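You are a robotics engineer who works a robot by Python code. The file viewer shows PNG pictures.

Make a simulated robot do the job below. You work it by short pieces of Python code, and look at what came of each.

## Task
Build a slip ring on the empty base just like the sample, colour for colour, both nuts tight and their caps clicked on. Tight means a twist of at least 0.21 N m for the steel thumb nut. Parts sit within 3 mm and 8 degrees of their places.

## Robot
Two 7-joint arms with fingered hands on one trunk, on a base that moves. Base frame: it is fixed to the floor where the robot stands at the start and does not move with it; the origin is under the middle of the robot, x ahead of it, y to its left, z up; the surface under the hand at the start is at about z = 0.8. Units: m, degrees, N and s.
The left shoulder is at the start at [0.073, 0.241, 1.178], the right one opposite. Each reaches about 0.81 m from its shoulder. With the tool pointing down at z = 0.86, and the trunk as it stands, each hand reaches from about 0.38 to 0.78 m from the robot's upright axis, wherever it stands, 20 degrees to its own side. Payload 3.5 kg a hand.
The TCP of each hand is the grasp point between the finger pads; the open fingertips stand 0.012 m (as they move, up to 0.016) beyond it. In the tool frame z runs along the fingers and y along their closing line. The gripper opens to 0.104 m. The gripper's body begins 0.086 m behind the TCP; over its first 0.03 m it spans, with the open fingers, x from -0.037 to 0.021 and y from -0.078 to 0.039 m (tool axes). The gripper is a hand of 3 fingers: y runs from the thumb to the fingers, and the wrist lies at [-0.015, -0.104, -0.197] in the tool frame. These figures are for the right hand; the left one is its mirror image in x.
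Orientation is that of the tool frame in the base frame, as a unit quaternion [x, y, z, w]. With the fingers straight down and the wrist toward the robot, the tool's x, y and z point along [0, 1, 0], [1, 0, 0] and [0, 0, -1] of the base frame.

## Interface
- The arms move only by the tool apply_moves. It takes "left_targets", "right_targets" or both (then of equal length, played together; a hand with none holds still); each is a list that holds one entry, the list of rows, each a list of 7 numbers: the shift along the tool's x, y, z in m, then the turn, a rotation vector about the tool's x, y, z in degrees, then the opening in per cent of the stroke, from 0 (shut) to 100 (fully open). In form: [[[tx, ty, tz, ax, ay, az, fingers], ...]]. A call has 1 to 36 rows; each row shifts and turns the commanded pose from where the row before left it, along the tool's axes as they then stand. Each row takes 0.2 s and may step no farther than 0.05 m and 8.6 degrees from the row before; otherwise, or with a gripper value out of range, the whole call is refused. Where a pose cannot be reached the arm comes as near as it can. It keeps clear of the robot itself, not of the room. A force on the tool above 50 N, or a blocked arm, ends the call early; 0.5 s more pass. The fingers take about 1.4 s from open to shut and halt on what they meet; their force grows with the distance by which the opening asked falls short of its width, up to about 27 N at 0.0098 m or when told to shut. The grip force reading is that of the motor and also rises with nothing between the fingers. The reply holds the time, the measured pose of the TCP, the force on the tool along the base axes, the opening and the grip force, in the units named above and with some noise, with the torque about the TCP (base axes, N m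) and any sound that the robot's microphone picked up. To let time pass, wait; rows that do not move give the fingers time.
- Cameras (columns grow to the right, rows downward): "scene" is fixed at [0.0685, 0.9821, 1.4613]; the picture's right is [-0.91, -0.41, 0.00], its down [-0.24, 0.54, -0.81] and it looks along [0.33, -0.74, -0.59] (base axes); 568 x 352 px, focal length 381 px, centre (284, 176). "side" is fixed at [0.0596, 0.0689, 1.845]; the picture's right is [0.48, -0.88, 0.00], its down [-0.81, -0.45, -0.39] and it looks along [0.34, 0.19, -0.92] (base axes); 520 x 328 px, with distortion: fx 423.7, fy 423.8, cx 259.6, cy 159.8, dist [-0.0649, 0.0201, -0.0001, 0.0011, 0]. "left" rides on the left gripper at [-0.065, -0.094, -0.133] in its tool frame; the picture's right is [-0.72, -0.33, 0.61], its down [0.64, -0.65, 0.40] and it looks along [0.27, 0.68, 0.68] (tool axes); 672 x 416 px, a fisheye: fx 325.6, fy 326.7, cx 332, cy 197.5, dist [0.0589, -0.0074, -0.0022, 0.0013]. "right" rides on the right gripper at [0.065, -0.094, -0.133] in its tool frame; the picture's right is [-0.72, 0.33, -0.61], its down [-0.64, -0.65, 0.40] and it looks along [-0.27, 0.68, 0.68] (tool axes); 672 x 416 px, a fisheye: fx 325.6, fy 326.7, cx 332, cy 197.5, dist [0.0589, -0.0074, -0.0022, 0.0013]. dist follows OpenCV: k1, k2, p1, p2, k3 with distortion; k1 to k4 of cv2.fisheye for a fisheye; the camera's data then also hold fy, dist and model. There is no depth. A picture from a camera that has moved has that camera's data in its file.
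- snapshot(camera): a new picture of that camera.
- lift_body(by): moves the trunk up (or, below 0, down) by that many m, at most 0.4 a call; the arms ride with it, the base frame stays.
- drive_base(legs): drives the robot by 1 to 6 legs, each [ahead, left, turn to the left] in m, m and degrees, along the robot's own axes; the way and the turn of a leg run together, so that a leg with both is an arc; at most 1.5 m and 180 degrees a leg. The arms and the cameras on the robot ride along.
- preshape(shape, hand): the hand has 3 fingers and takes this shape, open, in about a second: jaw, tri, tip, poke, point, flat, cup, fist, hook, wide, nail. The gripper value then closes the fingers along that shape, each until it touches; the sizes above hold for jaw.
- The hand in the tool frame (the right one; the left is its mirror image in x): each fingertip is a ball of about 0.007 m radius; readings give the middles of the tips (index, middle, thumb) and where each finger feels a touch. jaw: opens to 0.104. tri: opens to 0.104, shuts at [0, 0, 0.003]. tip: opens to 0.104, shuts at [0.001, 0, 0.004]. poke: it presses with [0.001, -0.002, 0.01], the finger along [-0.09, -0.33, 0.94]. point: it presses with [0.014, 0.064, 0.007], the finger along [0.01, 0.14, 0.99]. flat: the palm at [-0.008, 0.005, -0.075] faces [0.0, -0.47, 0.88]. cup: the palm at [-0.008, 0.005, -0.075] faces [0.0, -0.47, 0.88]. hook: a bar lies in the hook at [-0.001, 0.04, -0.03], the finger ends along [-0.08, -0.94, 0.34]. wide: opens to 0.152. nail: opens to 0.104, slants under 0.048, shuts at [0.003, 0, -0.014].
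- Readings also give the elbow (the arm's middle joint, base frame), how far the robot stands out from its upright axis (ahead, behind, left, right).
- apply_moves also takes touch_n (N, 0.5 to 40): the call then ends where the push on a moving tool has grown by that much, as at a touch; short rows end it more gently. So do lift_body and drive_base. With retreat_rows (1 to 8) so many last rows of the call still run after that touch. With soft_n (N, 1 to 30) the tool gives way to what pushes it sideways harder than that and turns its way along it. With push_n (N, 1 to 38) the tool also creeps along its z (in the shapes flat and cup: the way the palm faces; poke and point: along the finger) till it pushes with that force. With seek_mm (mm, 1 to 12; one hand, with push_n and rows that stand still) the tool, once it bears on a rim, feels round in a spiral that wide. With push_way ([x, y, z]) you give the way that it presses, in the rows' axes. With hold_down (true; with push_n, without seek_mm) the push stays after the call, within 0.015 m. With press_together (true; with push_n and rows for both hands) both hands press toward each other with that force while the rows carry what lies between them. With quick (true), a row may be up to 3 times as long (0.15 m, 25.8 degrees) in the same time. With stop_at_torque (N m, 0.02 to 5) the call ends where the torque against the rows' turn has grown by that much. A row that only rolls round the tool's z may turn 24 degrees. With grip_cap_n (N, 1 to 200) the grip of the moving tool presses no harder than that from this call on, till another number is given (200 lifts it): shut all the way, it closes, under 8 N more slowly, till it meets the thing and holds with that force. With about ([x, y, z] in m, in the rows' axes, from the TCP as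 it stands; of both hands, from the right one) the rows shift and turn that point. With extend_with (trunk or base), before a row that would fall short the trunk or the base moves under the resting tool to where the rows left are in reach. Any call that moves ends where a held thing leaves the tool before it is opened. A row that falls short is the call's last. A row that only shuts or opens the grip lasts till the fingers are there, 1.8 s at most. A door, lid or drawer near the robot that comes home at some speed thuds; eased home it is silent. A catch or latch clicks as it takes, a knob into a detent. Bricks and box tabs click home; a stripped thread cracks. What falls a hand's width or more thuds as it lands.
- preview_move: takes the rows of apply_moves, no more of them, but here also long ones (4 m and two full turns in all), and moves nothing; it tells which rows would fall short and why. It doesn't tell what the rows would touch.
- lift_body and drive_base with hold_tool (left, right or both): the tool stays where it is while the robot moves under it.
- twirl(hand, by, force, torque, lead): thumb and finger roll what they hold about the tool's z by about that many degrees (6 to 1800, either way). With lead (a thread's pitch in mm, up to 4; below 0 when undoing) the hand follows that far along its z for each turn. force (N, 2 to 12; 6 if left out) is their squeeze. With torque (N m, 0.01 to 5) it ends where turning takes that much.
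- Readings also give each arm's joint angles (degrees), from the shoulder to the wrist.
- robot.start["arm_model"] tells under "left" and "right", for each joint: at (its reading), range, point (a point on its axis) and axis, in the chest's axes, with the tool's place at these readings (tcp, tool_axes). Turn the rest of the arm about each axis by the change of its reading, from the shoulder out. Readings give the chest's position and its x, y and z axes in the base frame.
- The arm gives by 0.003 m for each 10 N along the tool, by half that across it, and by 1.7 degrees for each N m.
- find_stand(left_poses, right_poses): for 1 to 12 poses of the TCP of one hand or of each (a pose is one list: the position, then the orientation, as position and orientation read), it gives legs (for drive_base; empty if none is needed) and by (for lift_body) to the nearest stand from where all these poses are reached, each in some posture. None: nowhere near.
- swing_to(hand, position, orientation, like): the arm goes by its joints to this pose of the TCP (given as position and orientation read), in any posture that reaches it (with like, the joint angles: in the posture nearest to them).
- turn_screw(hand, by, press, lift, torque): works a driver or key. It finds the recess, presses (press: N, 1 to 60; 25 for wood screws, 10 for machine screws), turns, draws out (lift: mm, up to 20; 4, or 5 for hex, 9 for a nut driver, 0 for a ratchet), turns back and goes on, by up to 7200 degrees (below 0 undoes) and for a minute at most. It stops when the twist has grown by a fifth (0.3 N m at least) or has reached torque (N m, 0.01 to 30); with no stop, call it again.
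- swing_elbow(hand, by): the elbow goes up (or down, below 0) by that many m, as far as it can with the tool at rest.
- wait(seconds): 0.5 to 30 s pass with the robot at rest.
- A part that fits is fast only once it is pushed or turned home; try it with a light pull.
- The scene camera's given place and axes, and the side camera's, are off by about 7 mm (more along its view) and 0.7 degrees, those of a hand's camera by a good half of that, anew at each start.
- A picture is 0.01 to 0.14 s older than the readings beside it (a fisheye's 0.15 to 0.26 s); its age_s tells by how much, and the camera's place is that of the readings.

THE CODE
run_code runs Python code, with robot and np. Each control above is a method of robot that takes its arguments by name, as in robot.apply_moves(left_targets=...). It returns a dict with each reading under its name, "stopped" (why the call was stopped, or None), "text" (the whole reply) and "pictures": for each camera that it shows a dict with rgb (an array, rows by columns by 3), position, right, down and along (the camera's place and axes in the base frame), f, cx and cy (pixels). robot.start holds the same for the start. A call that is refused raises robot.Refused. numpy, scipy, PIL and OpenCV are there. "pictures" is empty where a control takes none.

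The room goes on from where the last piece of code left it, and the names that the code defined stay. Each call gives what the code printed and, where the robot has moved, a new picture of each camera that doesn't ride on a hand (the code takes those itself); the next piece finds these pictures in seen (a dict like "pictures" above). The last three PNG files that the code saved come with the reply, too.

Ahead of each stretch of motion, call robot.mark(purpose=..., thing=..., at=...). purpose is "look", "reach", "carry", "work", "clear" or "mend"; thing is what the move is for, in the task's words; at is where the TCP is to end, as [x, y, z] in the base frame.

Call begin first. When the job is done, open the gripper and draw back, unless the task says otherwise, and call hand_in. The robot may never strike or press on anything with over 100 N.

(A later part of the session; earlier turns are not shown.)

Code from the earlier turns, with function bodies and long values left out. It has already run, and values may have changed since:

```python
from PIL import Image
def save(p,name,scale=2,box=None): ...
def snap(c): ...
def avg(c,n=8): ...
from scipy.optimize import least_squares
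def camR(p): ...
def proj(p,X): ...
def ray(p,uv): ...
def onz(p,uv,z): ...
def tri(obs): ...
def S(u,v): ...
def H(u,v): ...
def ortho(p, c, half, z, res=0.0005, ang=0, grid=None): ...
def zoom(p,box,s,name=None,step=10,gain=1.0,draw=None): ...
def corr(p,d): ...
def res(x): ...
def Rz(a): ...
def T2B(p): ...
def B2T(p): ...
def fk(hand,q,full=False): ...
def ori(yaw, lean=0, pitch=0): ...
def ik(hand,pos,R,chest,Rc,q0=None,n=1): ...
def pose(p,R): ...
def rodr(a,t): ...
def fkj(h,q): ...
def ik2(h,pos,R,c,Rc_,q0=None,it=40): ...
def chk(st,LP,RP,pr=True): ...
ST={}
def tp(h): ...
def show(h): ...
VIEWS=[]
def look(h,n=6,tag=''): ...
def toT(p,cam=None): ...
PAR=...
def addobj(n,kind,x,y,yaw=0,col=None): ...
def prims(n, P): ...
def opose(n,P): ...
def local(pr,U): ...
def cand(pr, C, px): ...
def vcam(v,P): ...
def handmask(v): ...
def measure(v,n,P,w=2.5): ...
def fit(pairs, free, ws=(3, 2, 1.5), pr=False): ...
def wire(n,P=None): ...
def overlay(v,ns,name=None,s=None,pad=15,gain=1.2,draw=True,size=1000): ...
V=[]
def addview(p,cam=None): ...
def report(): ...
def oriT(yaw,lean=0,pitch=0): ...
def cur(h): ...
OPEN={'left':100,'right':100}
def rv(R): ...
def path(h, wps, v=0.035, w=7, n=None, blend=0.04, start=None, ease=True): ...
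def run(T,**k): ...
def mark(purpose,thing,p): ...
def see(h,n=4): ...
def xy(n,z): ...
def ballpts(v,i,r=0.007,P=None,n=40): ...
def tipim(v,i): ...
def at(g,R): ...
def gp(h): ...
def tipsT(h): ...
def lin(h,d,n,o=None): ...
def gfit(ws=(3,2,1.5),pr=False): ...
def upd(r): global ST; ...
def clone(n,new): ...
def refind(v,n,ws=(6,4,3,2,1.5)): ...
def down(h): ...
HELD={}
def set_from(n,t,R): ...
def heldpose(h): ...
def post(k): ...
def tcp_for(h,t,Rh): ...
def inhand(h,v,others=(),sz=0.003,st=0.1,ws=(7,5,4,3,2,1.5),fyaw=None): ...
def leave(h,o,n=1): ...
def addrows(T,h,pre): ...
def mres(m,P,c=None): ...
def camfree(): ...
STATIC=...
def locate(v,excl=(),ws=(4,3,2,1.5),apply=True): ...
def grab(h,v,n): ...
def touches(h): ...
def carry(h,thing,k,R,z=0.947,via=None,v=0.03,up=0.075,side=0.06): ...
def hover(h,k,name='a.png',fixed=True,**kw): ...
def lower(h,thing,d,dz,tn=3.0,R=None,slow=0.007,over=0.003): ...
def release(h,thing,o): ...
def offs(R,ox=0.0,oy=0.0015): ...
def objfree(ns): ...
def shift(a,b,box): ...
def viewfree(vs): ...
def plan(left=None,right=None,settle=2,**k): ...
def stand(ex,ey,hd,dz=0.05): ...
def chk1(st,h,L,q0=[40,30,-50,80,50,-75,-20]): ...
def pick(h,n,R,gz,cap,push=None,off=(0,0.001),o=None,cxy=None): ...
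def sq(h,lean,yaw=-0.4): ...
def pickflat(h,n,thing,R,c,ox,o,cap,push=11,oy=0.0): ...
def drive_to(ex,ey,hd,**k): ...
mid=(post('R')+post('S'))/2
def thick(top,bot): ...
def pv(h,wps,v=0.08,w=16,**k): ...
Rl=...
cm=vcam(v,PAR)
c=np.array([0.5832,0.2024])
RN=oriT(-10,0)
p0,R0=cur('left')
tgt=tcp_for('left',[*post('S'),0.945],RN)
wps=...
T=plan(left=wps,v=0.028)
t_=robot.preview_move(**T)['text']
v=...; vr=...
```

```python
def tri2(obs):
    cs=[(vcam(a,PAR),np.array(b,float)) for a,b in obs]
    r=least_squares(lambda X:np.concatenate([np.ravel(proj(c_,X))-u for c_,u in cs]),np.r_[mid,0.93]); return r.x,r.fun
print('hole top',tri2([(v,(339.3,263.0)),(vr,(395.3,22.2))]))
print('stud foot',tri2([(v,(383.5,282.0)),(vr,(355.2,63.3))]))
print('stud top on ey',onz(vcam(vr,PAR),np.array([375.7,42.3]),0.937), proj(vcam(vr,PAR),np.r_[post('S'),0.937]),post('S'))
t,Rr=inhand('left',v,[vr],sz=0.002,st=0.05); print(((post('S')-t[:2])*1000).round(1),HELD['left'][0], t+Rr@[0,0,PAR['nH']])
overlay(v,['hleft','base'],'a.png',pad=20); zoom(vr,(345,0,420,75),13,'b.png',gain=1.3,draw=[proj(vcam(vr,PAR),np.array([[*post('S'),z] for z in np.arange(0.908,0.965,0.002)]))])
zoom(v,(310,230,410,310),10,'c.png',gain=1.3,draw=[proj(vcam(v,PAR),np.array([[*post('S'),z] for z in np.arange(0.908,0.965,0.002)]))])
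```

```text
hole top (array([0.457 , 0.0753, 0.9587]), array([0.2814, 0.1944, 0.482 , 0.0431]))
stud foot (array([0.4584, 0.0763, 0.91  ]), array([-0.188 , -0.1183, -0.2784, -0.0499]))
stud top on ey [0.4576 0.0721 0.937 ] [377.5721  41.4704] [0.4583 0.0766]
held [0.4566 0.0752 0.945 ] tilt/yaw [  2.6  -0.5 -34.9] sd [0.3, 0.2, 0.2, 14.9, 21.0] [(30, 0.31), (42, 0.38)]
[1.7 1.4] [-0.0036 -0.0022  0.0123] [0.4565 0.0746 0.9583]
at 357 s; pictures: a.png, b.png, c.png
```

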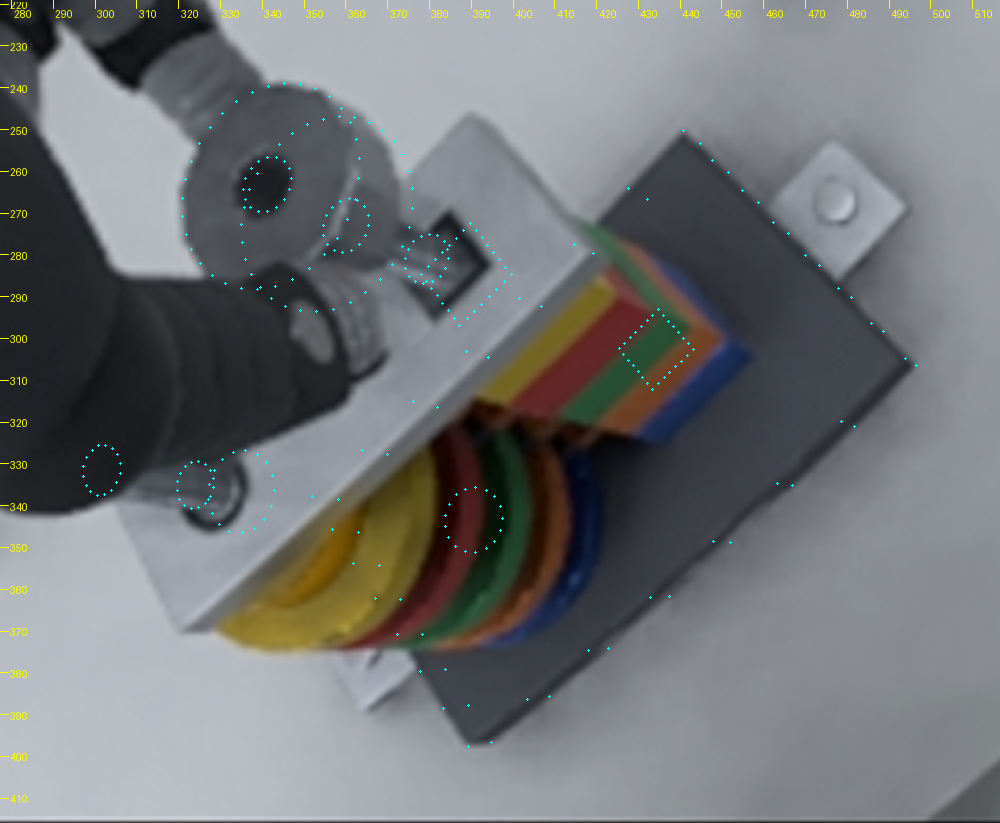

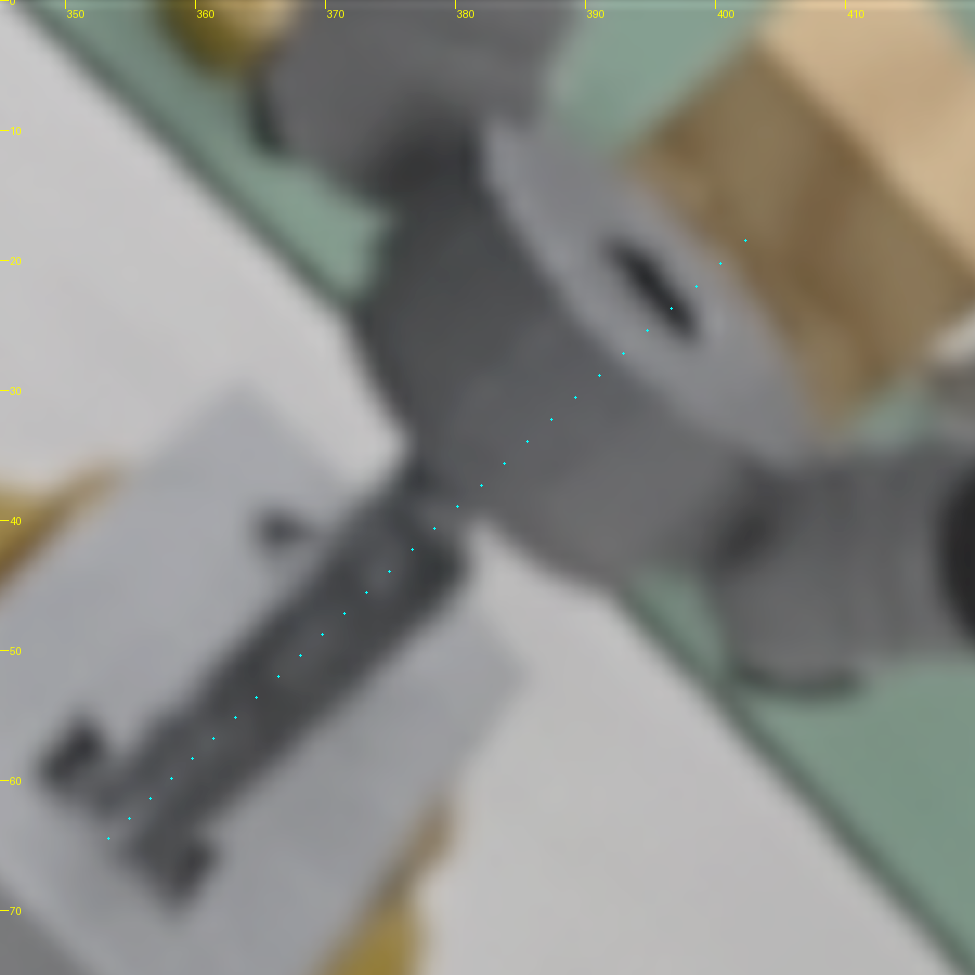

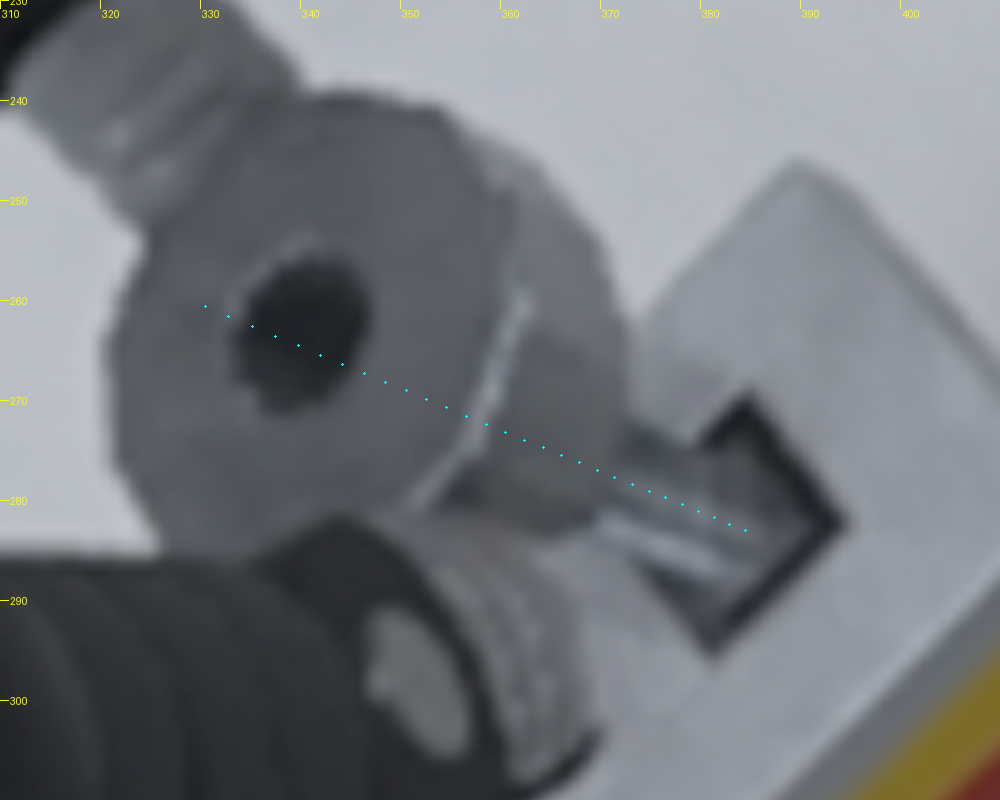

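```python
p0,R0=cur('left'); d=np.array([0.0013,0.0012]); mark('carry','thumb nut',p0+np.r_[d,-0.012])
rows=lin('left',[*d,-0.002],1)+lin('left',[0,0,-0.003],1)+lin('left',[0,0,-0.009],6)+lin('left',[0,0,-0.021],7)
run({'left_targets':[rows]},touch_n=3); touches('left'); print('nut at',heldpose('left')[0])
def two(k='S',names=('a.png','b.png')):
    v=see('left',6); v['skip']={'base':(1,2,3,4)}; locate(v); vr=see('right',6); vr['skip']={'base':(1,2,3,4)}; locate(vr)
    ax=np.array([[*post(k),z] for z in np.arange(0.907,0.965,0.002)])
    u=proj(vcam(vr,PAR),np.r_[post(k),0.935]); u=np.ravel(u); zoom(vr,(u[0]-40,max(0,u[1]-40),u[0]+40,max(0,u[1]-40)+80),12,names[1],gain=1.3,draw=[proj(vcam(vr,PAR),ax)])
    u=np.ravel(proj(vcam(v,PAR),np.r_[post(k),0.93])); zoom(v,(u[0]-60,u[1]-55,u[0]+60,u[1]+55),8,names[0],gain=1.3,draw=[proj(vcam(v,PAR),ax)])
    return v,vr
v,vr=two()
```

```text
left T [0.4601 0.081  0.9283] F [0.1313 0.0525 0.8   ] M [ 0.0013 -0.0223 -0.04  ] open 0.0234 grip 8.2 q [ 54.   0. -71. 106.  17. -95.  56.] stopped stopped in row 15 (left hand): the force on the tool changed by as much as was asked; the commanded pose now lies on the row's line, as far along as the tool got
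["left joints allow a turn about the tool's z of: [150.0, -80.0]", "stopped in row 15 (left hand): the force on the tool changed by as much as was asked; the commanded pose now lies on the row's line, as far along as the tool got"]
touch [[-0.0008, 0.0139, 0.0046], None, [-0.0005, -0.0113, 0.0025]] tips [[-0.0009, 0.0177, 0.0043], [0.0089, -0.0029, -0.0573], [-0.0013, -0.018, 0.0038]]
nut at [0.4573 0.0779 0.9159]
view 132 used ['base', 'capR'] bad [] dTCP mm [-0.3 -0.9  0.3]
view 133 used ['base', 'capR'] bad [] dTCP mm [-0.6  0.8  0.3]
at 361 s; pictures: scene, side, b.png, a.png
```

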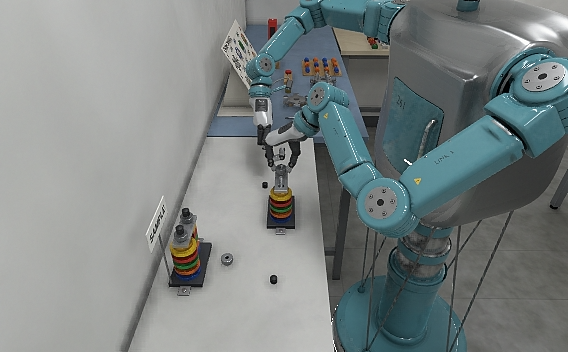

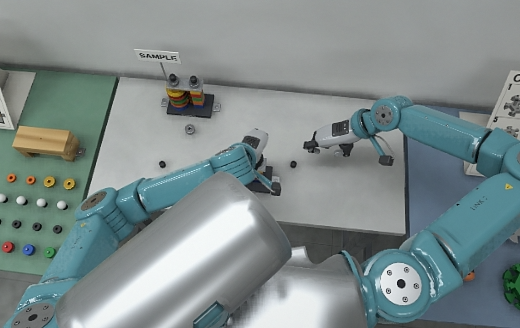

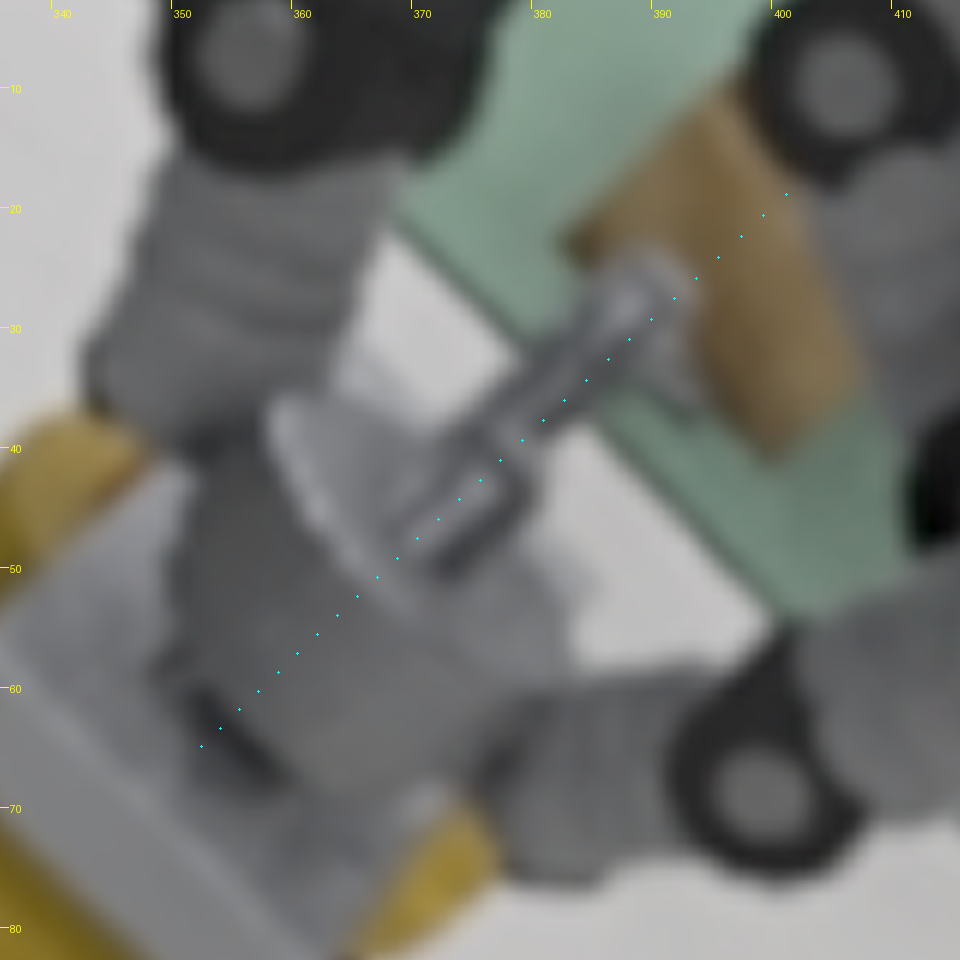

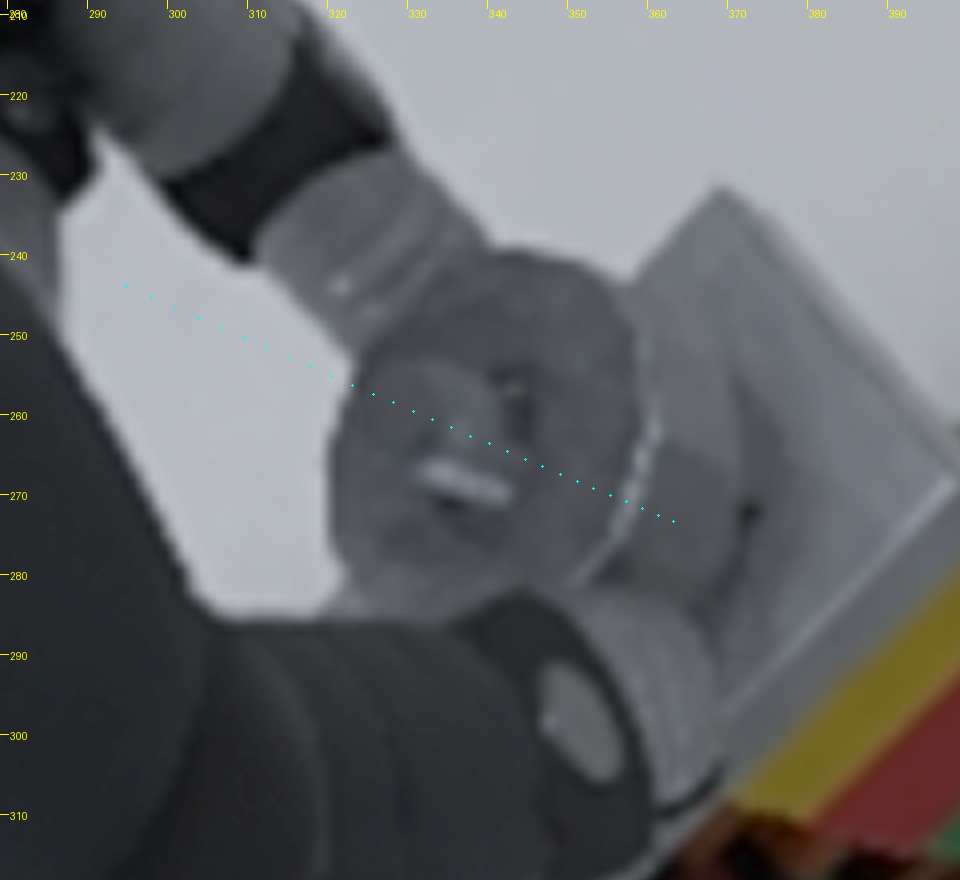

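```python
cm=vcam(v,PAR); cr=vcam(vr,PAR)
tips=v['pfix']+np.array(ST['left_fingertips'])@v['Rfix'].T; print(tips, v['pfix'], v['Rfix'].T@(np.r_[post('S'),0.925]-v['pfix']))
def circ(c_,X,r=0.007):
    d=X-c_['position']; d/=np.linalg.norm(d); a=np.cross(d,[0,0,1.]); a/=np.linalg.norm(a); b=np.cross(d,a); th=np.linspace(0,2*np.pi,30)
    return proj(c_,X+r*(np.outer(np.cos(th),a)+np.outer(np.sin(th),b)))
zoom(v,(290,210,400,320),9,'a.png',gain=1.3,draw=[circ(cm,tips[0]),circ(cm,tips[2]),proj(cm,np.linspace(tips[0],tips[2],20))])
zoom(vr,(330,10,410,90),12,'b.png',gain=1.3,draw=[circ(cr,tips[0]),circ(cr,tips[2])])
t,Rr=inhand('left',v,[vr],sz=0.002,st=0.05)
```

```text
[[0.4771 0.0762 0.9242]
 [0.4585 0.0892 0.9859]
 [0.4418 0.0819 0.9248]] [0.4598 0.0801 0.9286] [-0.0037 -0.0008  0.0035]
held [0.4587 0.0775 0.9153] tilt/yaw [  3.7  -1.8 -35. ] sd [0.3, 0.4, 0.3, 28.7, 25.9] [(30, 0.39), (40, 0.64)]
at 361 s; pictures: a.png, b.png
```

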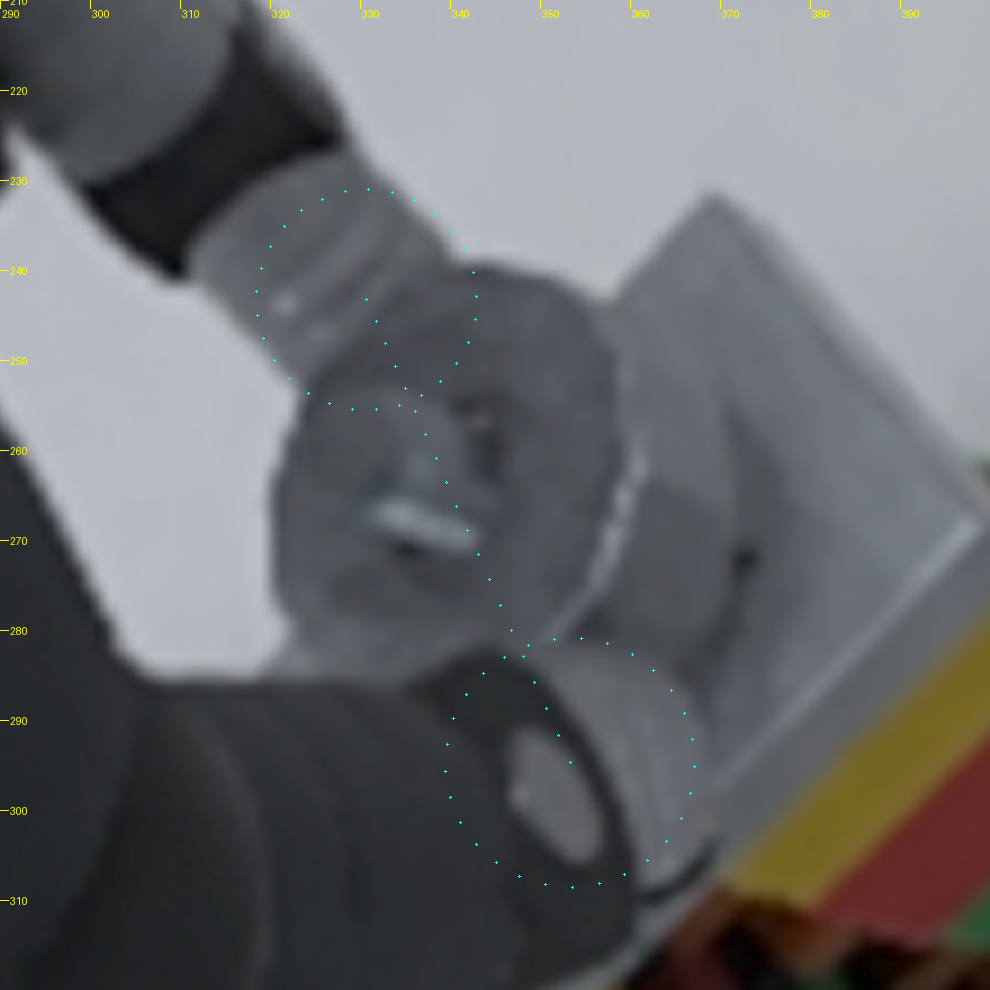

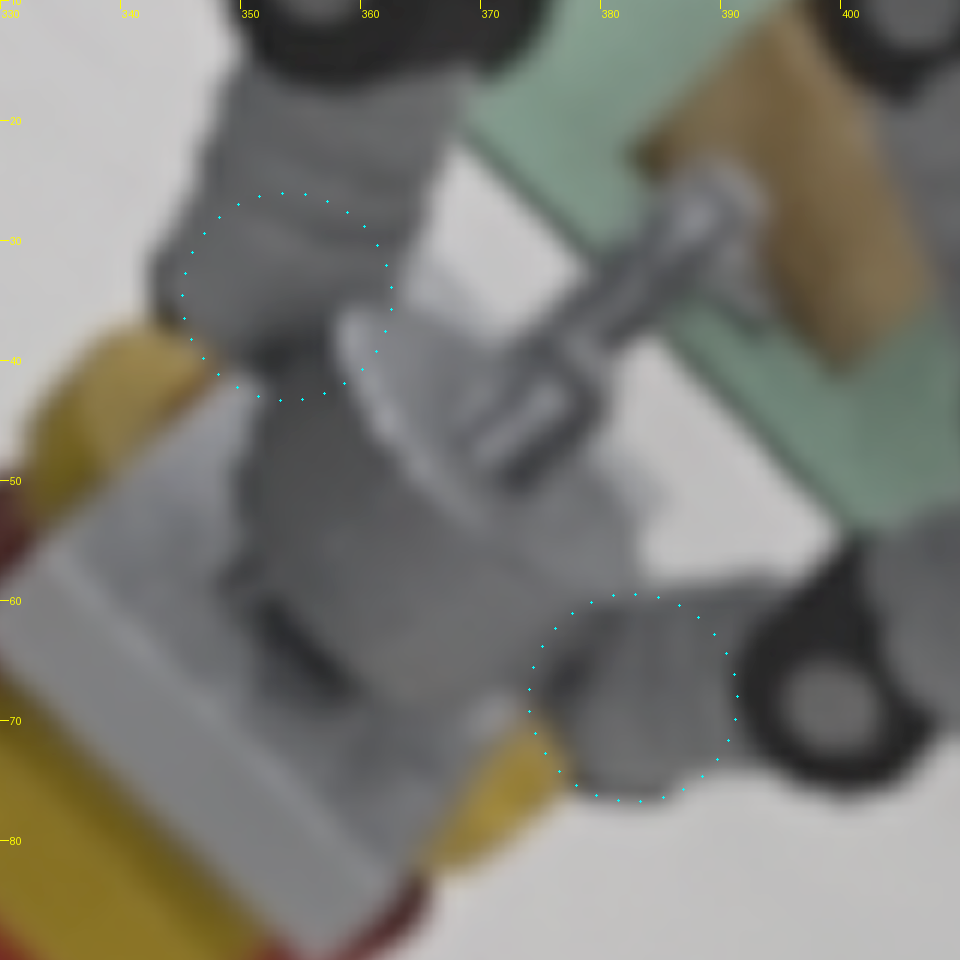

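```python
p0,R0=cur('left'); mark('work','thumb nut',p0+R0@[-0.003,-0.0005,0.002])
run({'left_targets':[[[0,0,0,0,0,0,31],[-0.003,-0.0005,0.0005,0,0,0,31]]]},grip_cap_n=200)
r=robot.twirl(hand='left',by=360,force=6,torque=0.28,lead=1.25); upd(r); print(r['text']); show('left')
v,vr=two()
```

```text
left T [0.459  0.0777 0.9256] F [ 0.197   0.4596 -0.4   ] M [-0.0171 -0.0144  0.    ] open 0.0332 grip 0.1 q [ 54.   0. -72. 105.  17. -95.  56.] stopped None
["left joints allow a turn about the tool's z of: [140.0, -80.0]"]
time_s: 386.4
left_position: [0.3914, 0.2521, 0.9251]
left_orientation: [0.619, 0.786, 0.001, -0.002]
left_contact_force: [0.6, 0.3, 0.9]
left_mean force: [1.35, 0.1, -0.06]
left_ft_torque: [-0.01, -0.01, 0.01]
left_opening: 0.031
left_gripper_force: 0.1
left_shape: tip
left_fingertips: [[0.001, 0.0232, 0.0042], [0.0081, -0.004, -0.0487], [-0.0002, -0.0232, 0.0032]]
left_joint angles: [54.0, 0.0, -71.7, 105.2, 16.8, -95.0, 56.1]
left_elbow: [0.1065, 0.4334, 1.0293]
right_position: [0.5008, 0.1231, 0.8945]
right_orientation: [-0.199, 0.98, 0.002, 0.0]
right_contact_force: [-0.8, 0.1, 0.6]
right_mean force: [0.11, -0.11, -0.17]
right_ft_torque: [-0.02, 0.02, 0.0]
right_opening: 0.0312
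right_gripper_force: 0.0
right_shape: nail
right_fingertips: [[0.0019, 0.0236, -0.0126], [-0.0092, -0.0041, -0.0467], [0.0017, -0.0242, -0.0152]]
right_joint angles: [97.2, 70.8, -117.4, 108.1, 116.1, -38.3, -58.1]
right_elbow: [0.4743, -0.2061, 1.215]
trunk travel left (down, up): [-0.322, 0.432]
robot x, y, heading: [0.0126, 0.0872, 38.1]
stands out: [0.45, 0.24, 0.3, 0.587]
chest position: [0.0421, 0.111, 1.2275]
chest axes: [[0.7808, 0.615, -0.1105], [-0.6188, 0.7856, 0.0], [0.0868, 0.0684, 0.9939]]
fingers rolled: 358.0
strokes: 11
left T [0.4591 0.0775 0.9251] F [0.6697 0.0394 0.9   ] M [-0.0131 -0.0053  0.01  ] open 0.031 grip 0.1 q [ 54.   0. -72. 105.  17. -95.  56.] stopped None
view 134 used ['base', 'capR'] bad [] dTCP mm [-0.5  0.4  0.2]
view 135 used ['base', 'capR'] bad [] dTCP mm [-0.8  0.9  0.3]
at 386 s; pictures: scene, side, b.png, a.png
```

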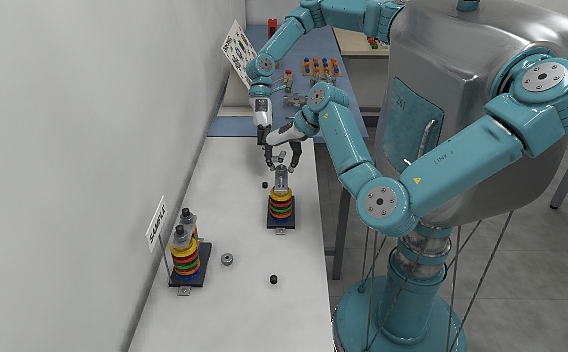

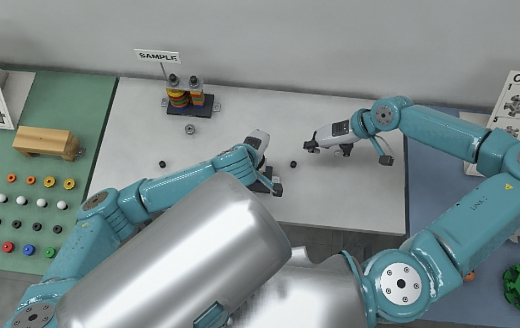

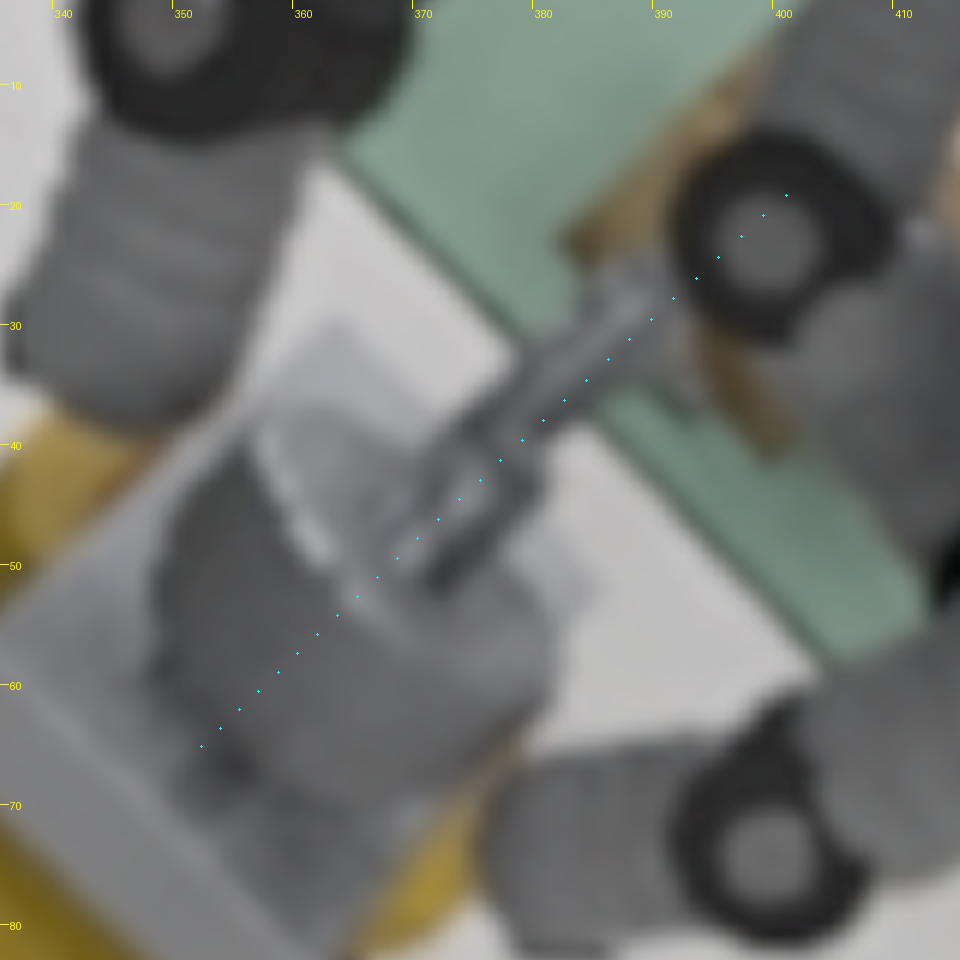

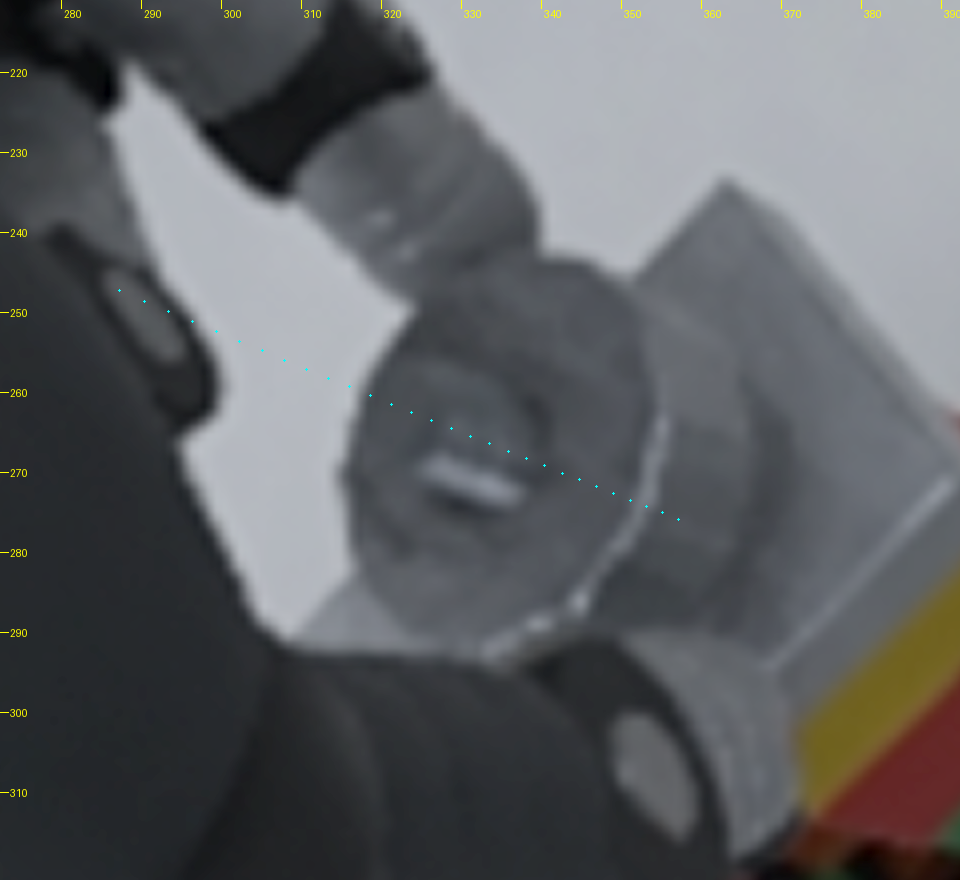

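```python
def nutz(n,k,views,z0,ws=(3,2,1.5,1.5)):
    PAR[n+'.x'],PAR[n+'.y']=post(k); PAR[n+'.z']=z0-PAR['tz']; PAR[n+'.rx']=PAR[n+'.ry']=0
    M,sd=fit([(a,n) for a in views],{n+'.z':(PAR[n+'.z'],0.003),n+'.x':(PAR[n+'.x'],0.0005),n+'.y':(PAR[n+'.y'],0.0005)},ws)
    print(n,opose(n,PAR)[0],[(len(m['i']),round(float(np.median(abs(mres(m,PAR)))),2)) for m in M]); return opose(n,PAR)[0][2]
VV={a['id']:a for a in (VIEWS.values() if isinstance(VIEWS,dict) else VIEWS) if 'id' in a} if False else None
print(type(V),len(V))
g=lambda i:[a for a in (V.values() if isinstance(V,dict) else V) if a.get('id')==i][0]
for ids in ((132,133),(134,135)):
    for z0 in (0.913,0.916): nutz('n2','S',[g(i) for i in ids],z0)
overlay(vr,['n2','plate'],'b.png',pad=5); overlay(v,['n2'],'a.png',pad=20)
```

```text
<class 'list'> 136
n2 [0.4586 0.0767 0.9141] [(19, 0.44), (26, 0.79)]
n2 [0.4585 0.0766 0.916 ] [(29, 0.41), (46, 0.55)]
n2 [0.4585 0.0766 0.9145] [(37, 0.4), (43, 0.38)]
n2 [0.4585 0.0766 0.9145] [(38, 0.38), (43, 0.37)]
at 386 s; pictures: b.png, a.png
```

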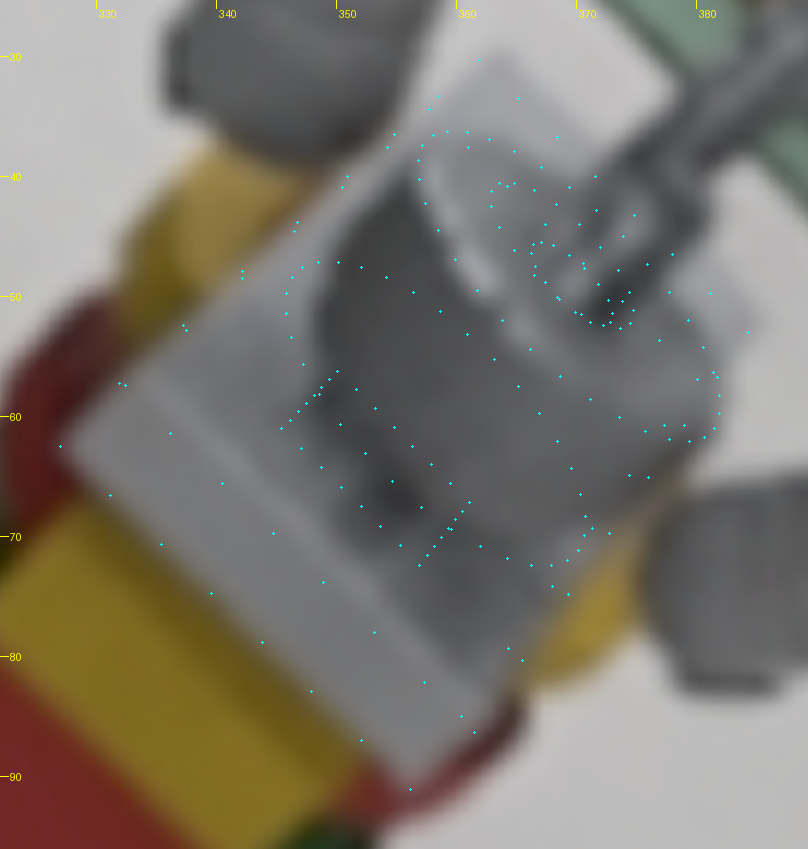

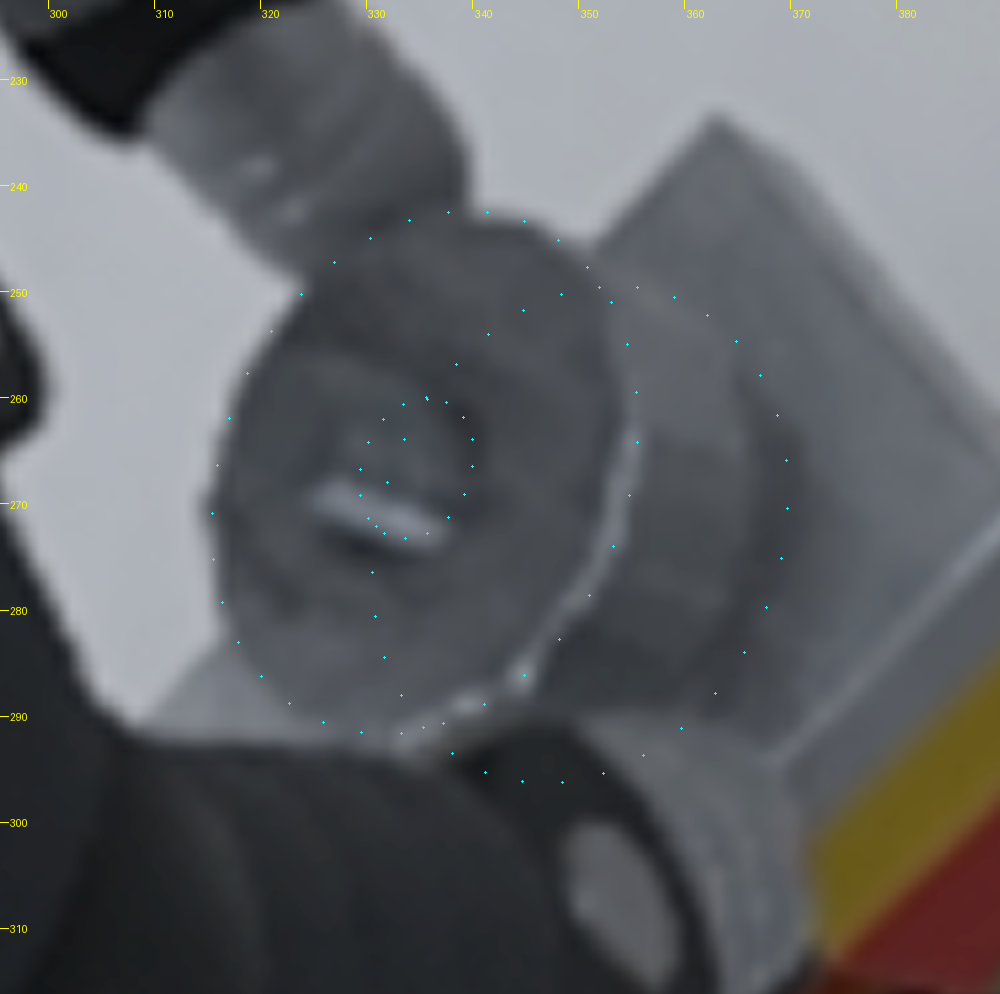

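```python
def tw(h,by,torque=0.28,lead=1.25,force=6):
    r=robot.twirl(hand=h,by=by,force=force,torque=torque,lead=lead); upd(r); show(h)
    print([l for l in r['text'].split('\n') if not l.startswith(('left_','right_','chest','robot x','stands','trunk'))]); OPEN[h]=float(ST[h+'_opening'])/0.104*100; return r
mark('work','thumb nut',cur('left')[0]+[0,0,-0.004])
r=tw('left',1440); v,vr=two(); nutz('n2','S',[v,vr],0.911)
```

```text
left T [0.4493 0.0902 0.9245] F [-0.302 -0.197  0.5  ] M [0.0026 0.0315 0.01  ] open 0.0504 grip 0.0 q [ 68.  -4. -66.  65.  90. -91. -77.] stopped None
['time_s: 482.9', 'fingers rolled: 1352.0', 'strokes: 32']
view 136 used ['base'] bad [] dTCP mm [-0.  -1.3  0.5]
view 137 used ['base', 'capR'] bad [] dTCP mm [-0.8  0.9  0.4]
n2 [0.4592 0.0767 0.9108] [(26, 0.39), (48, 0.35)]
at 483 s; pictures: scene, side, b.png, a.png
```

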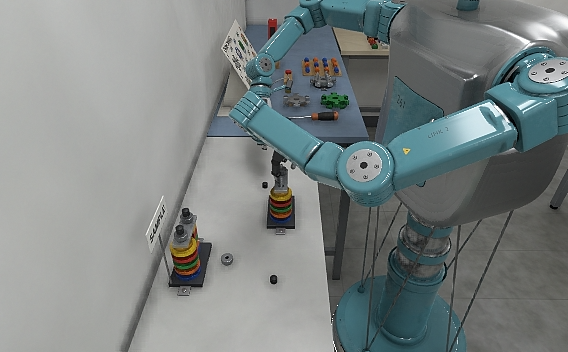

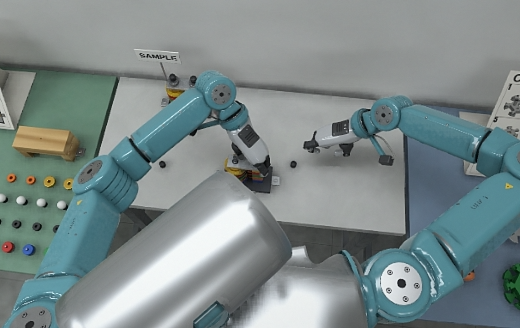

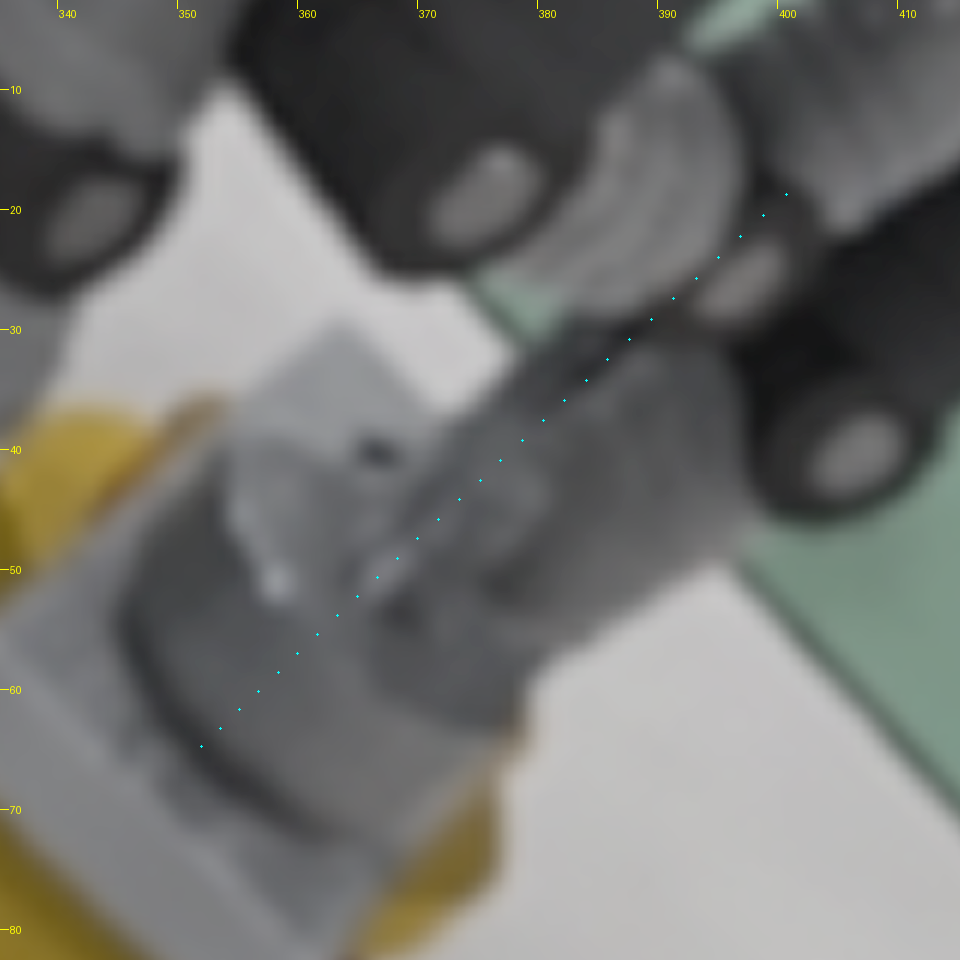

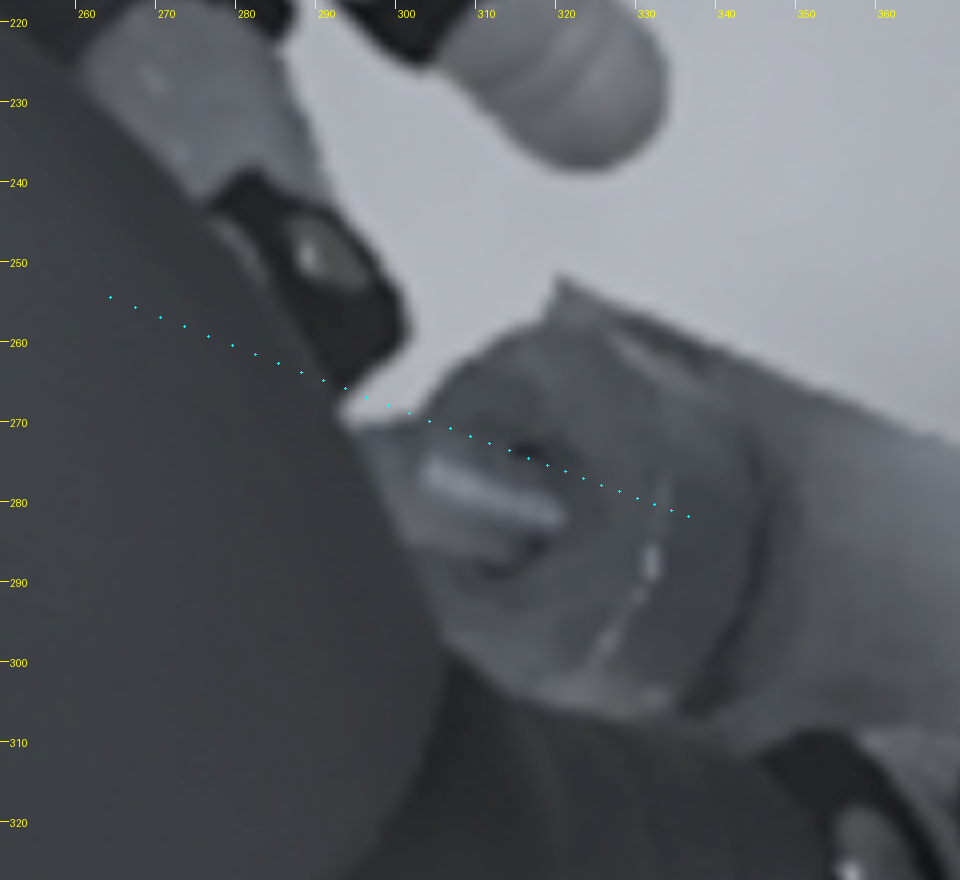

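```python
print(r['text']); print({k:x for k,x in r.items() if not k.startswith(('left_','right_','text','pictures'))})
p0,R0=cur('left'); print(R0.round(3), np.degrees(np.arctan2(R0[1,1],R0[0,1])), R0.T@(np.r_[post('S'),0.92]-p0), tipsT('left'))
Image.fromarray(v['rgb']).resize((1008,624),Image.BICUBIC).save('a.png'); zoom(vr,(230,0,480,190),4,'b.png',gain=1.2)
zoom(avg('scene',6),(200,90,340,250),6,'c.png')
```

```text
time_s: 482.9
left_position: [0.3774, 0.2599, 0.9245]
left_orientation: [0.994, -0.109, 0.002, 0.004]
left_contact_force: [-0.2, -0.3, 0.5]
left_mean force: [-0.24, 0.84, 0.04]
left_ft_torque: [-0.01, 0.03, 0.01]
left_opening: 0.0504
left_gripper_force: 0.0
left_shape: tip
left_fingertips: [[0.0001, 0.0316, 0.0041], [0.009, -0.0043, -0.0466], [-0.0007, -0.0349, 0.0029]]
left_joint angles: [67.9, -3.9, -65.8, 65.4, 89.9, -91.4, -77.3]
left_elbow: [0.1477, 0.4421, 1.0937]
right_position: [0.5012, 0.1232, 0.8945]
right_orientation: [-0.199, 0.98, 0.002, 0.0]
right_contact_force: [-0.1, 0.0, -0.4]
right_mean force: [-0.19, -0.07, 0.01]
right_ft_torque: [0.01, -0.02, 0.02]
right_opening: 0.0312
right_gripper_force: 0.0
right_shape: nail
right_fingertips: [[0.0019, 0.0236, -0.0126], [-0.0092, -0.0041, -0.0467], [0.0017, -0.0242, -0.0152]]
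right_joint angles: [97.0, 70.7, -117.4, 108.0, 116.2, -38.2, -58.3]
right_elbow: [0.4767, -0.2068, 1.2159]
trunk travel left (down, up): [-0.323, 0.431]
robot x, y, heading: [0.013, 0.0873, 38.1]
stands out: [0.546, 0.24, 0.299, 0.587]
chest position: [0.0418, 0.1117, 1.2297]
chest axes: [[0.7809, 0.615, -0.1096], [-0.6187, 0.7856, 0.0], [0.0861, 0.0678, 0.994]]
fingers rolled: 1352.0
strokes: 32
{'stopped': None, 'time_s': 482.9, 'trunk travel left (down, up)': [-0.323, 0.431], 'robot x, y, heading': [0.013, 0.0873, 38.1], 'stands out': [0.546, 0.24, 0.299, 0.587], 'chest position': [0.0418, 0.1117, 1.2297], 'chest axes': [[0.7809, 0.615, -0.1096], [-0.6187, 0.7856, 0.0], [0.0861, 0.0678, 0.994]], 'fingers rolled': 1352.0, 'strokes': 32}
[[ 0.812 -0.584 -0.   ]
 [-0.584 -0.812 -0.011]
 [ 0.006  0.009 -1.   ]] -125.72014474390197 [0.0145 0.0046 0.0052] [[0.4309 0.0632 0.9213]
 [0.4591 0.0877 0.9717]
 [0.4691 0.1177 0.9218]]
at 483 s; pictures: a.png, b.png, c.png
```

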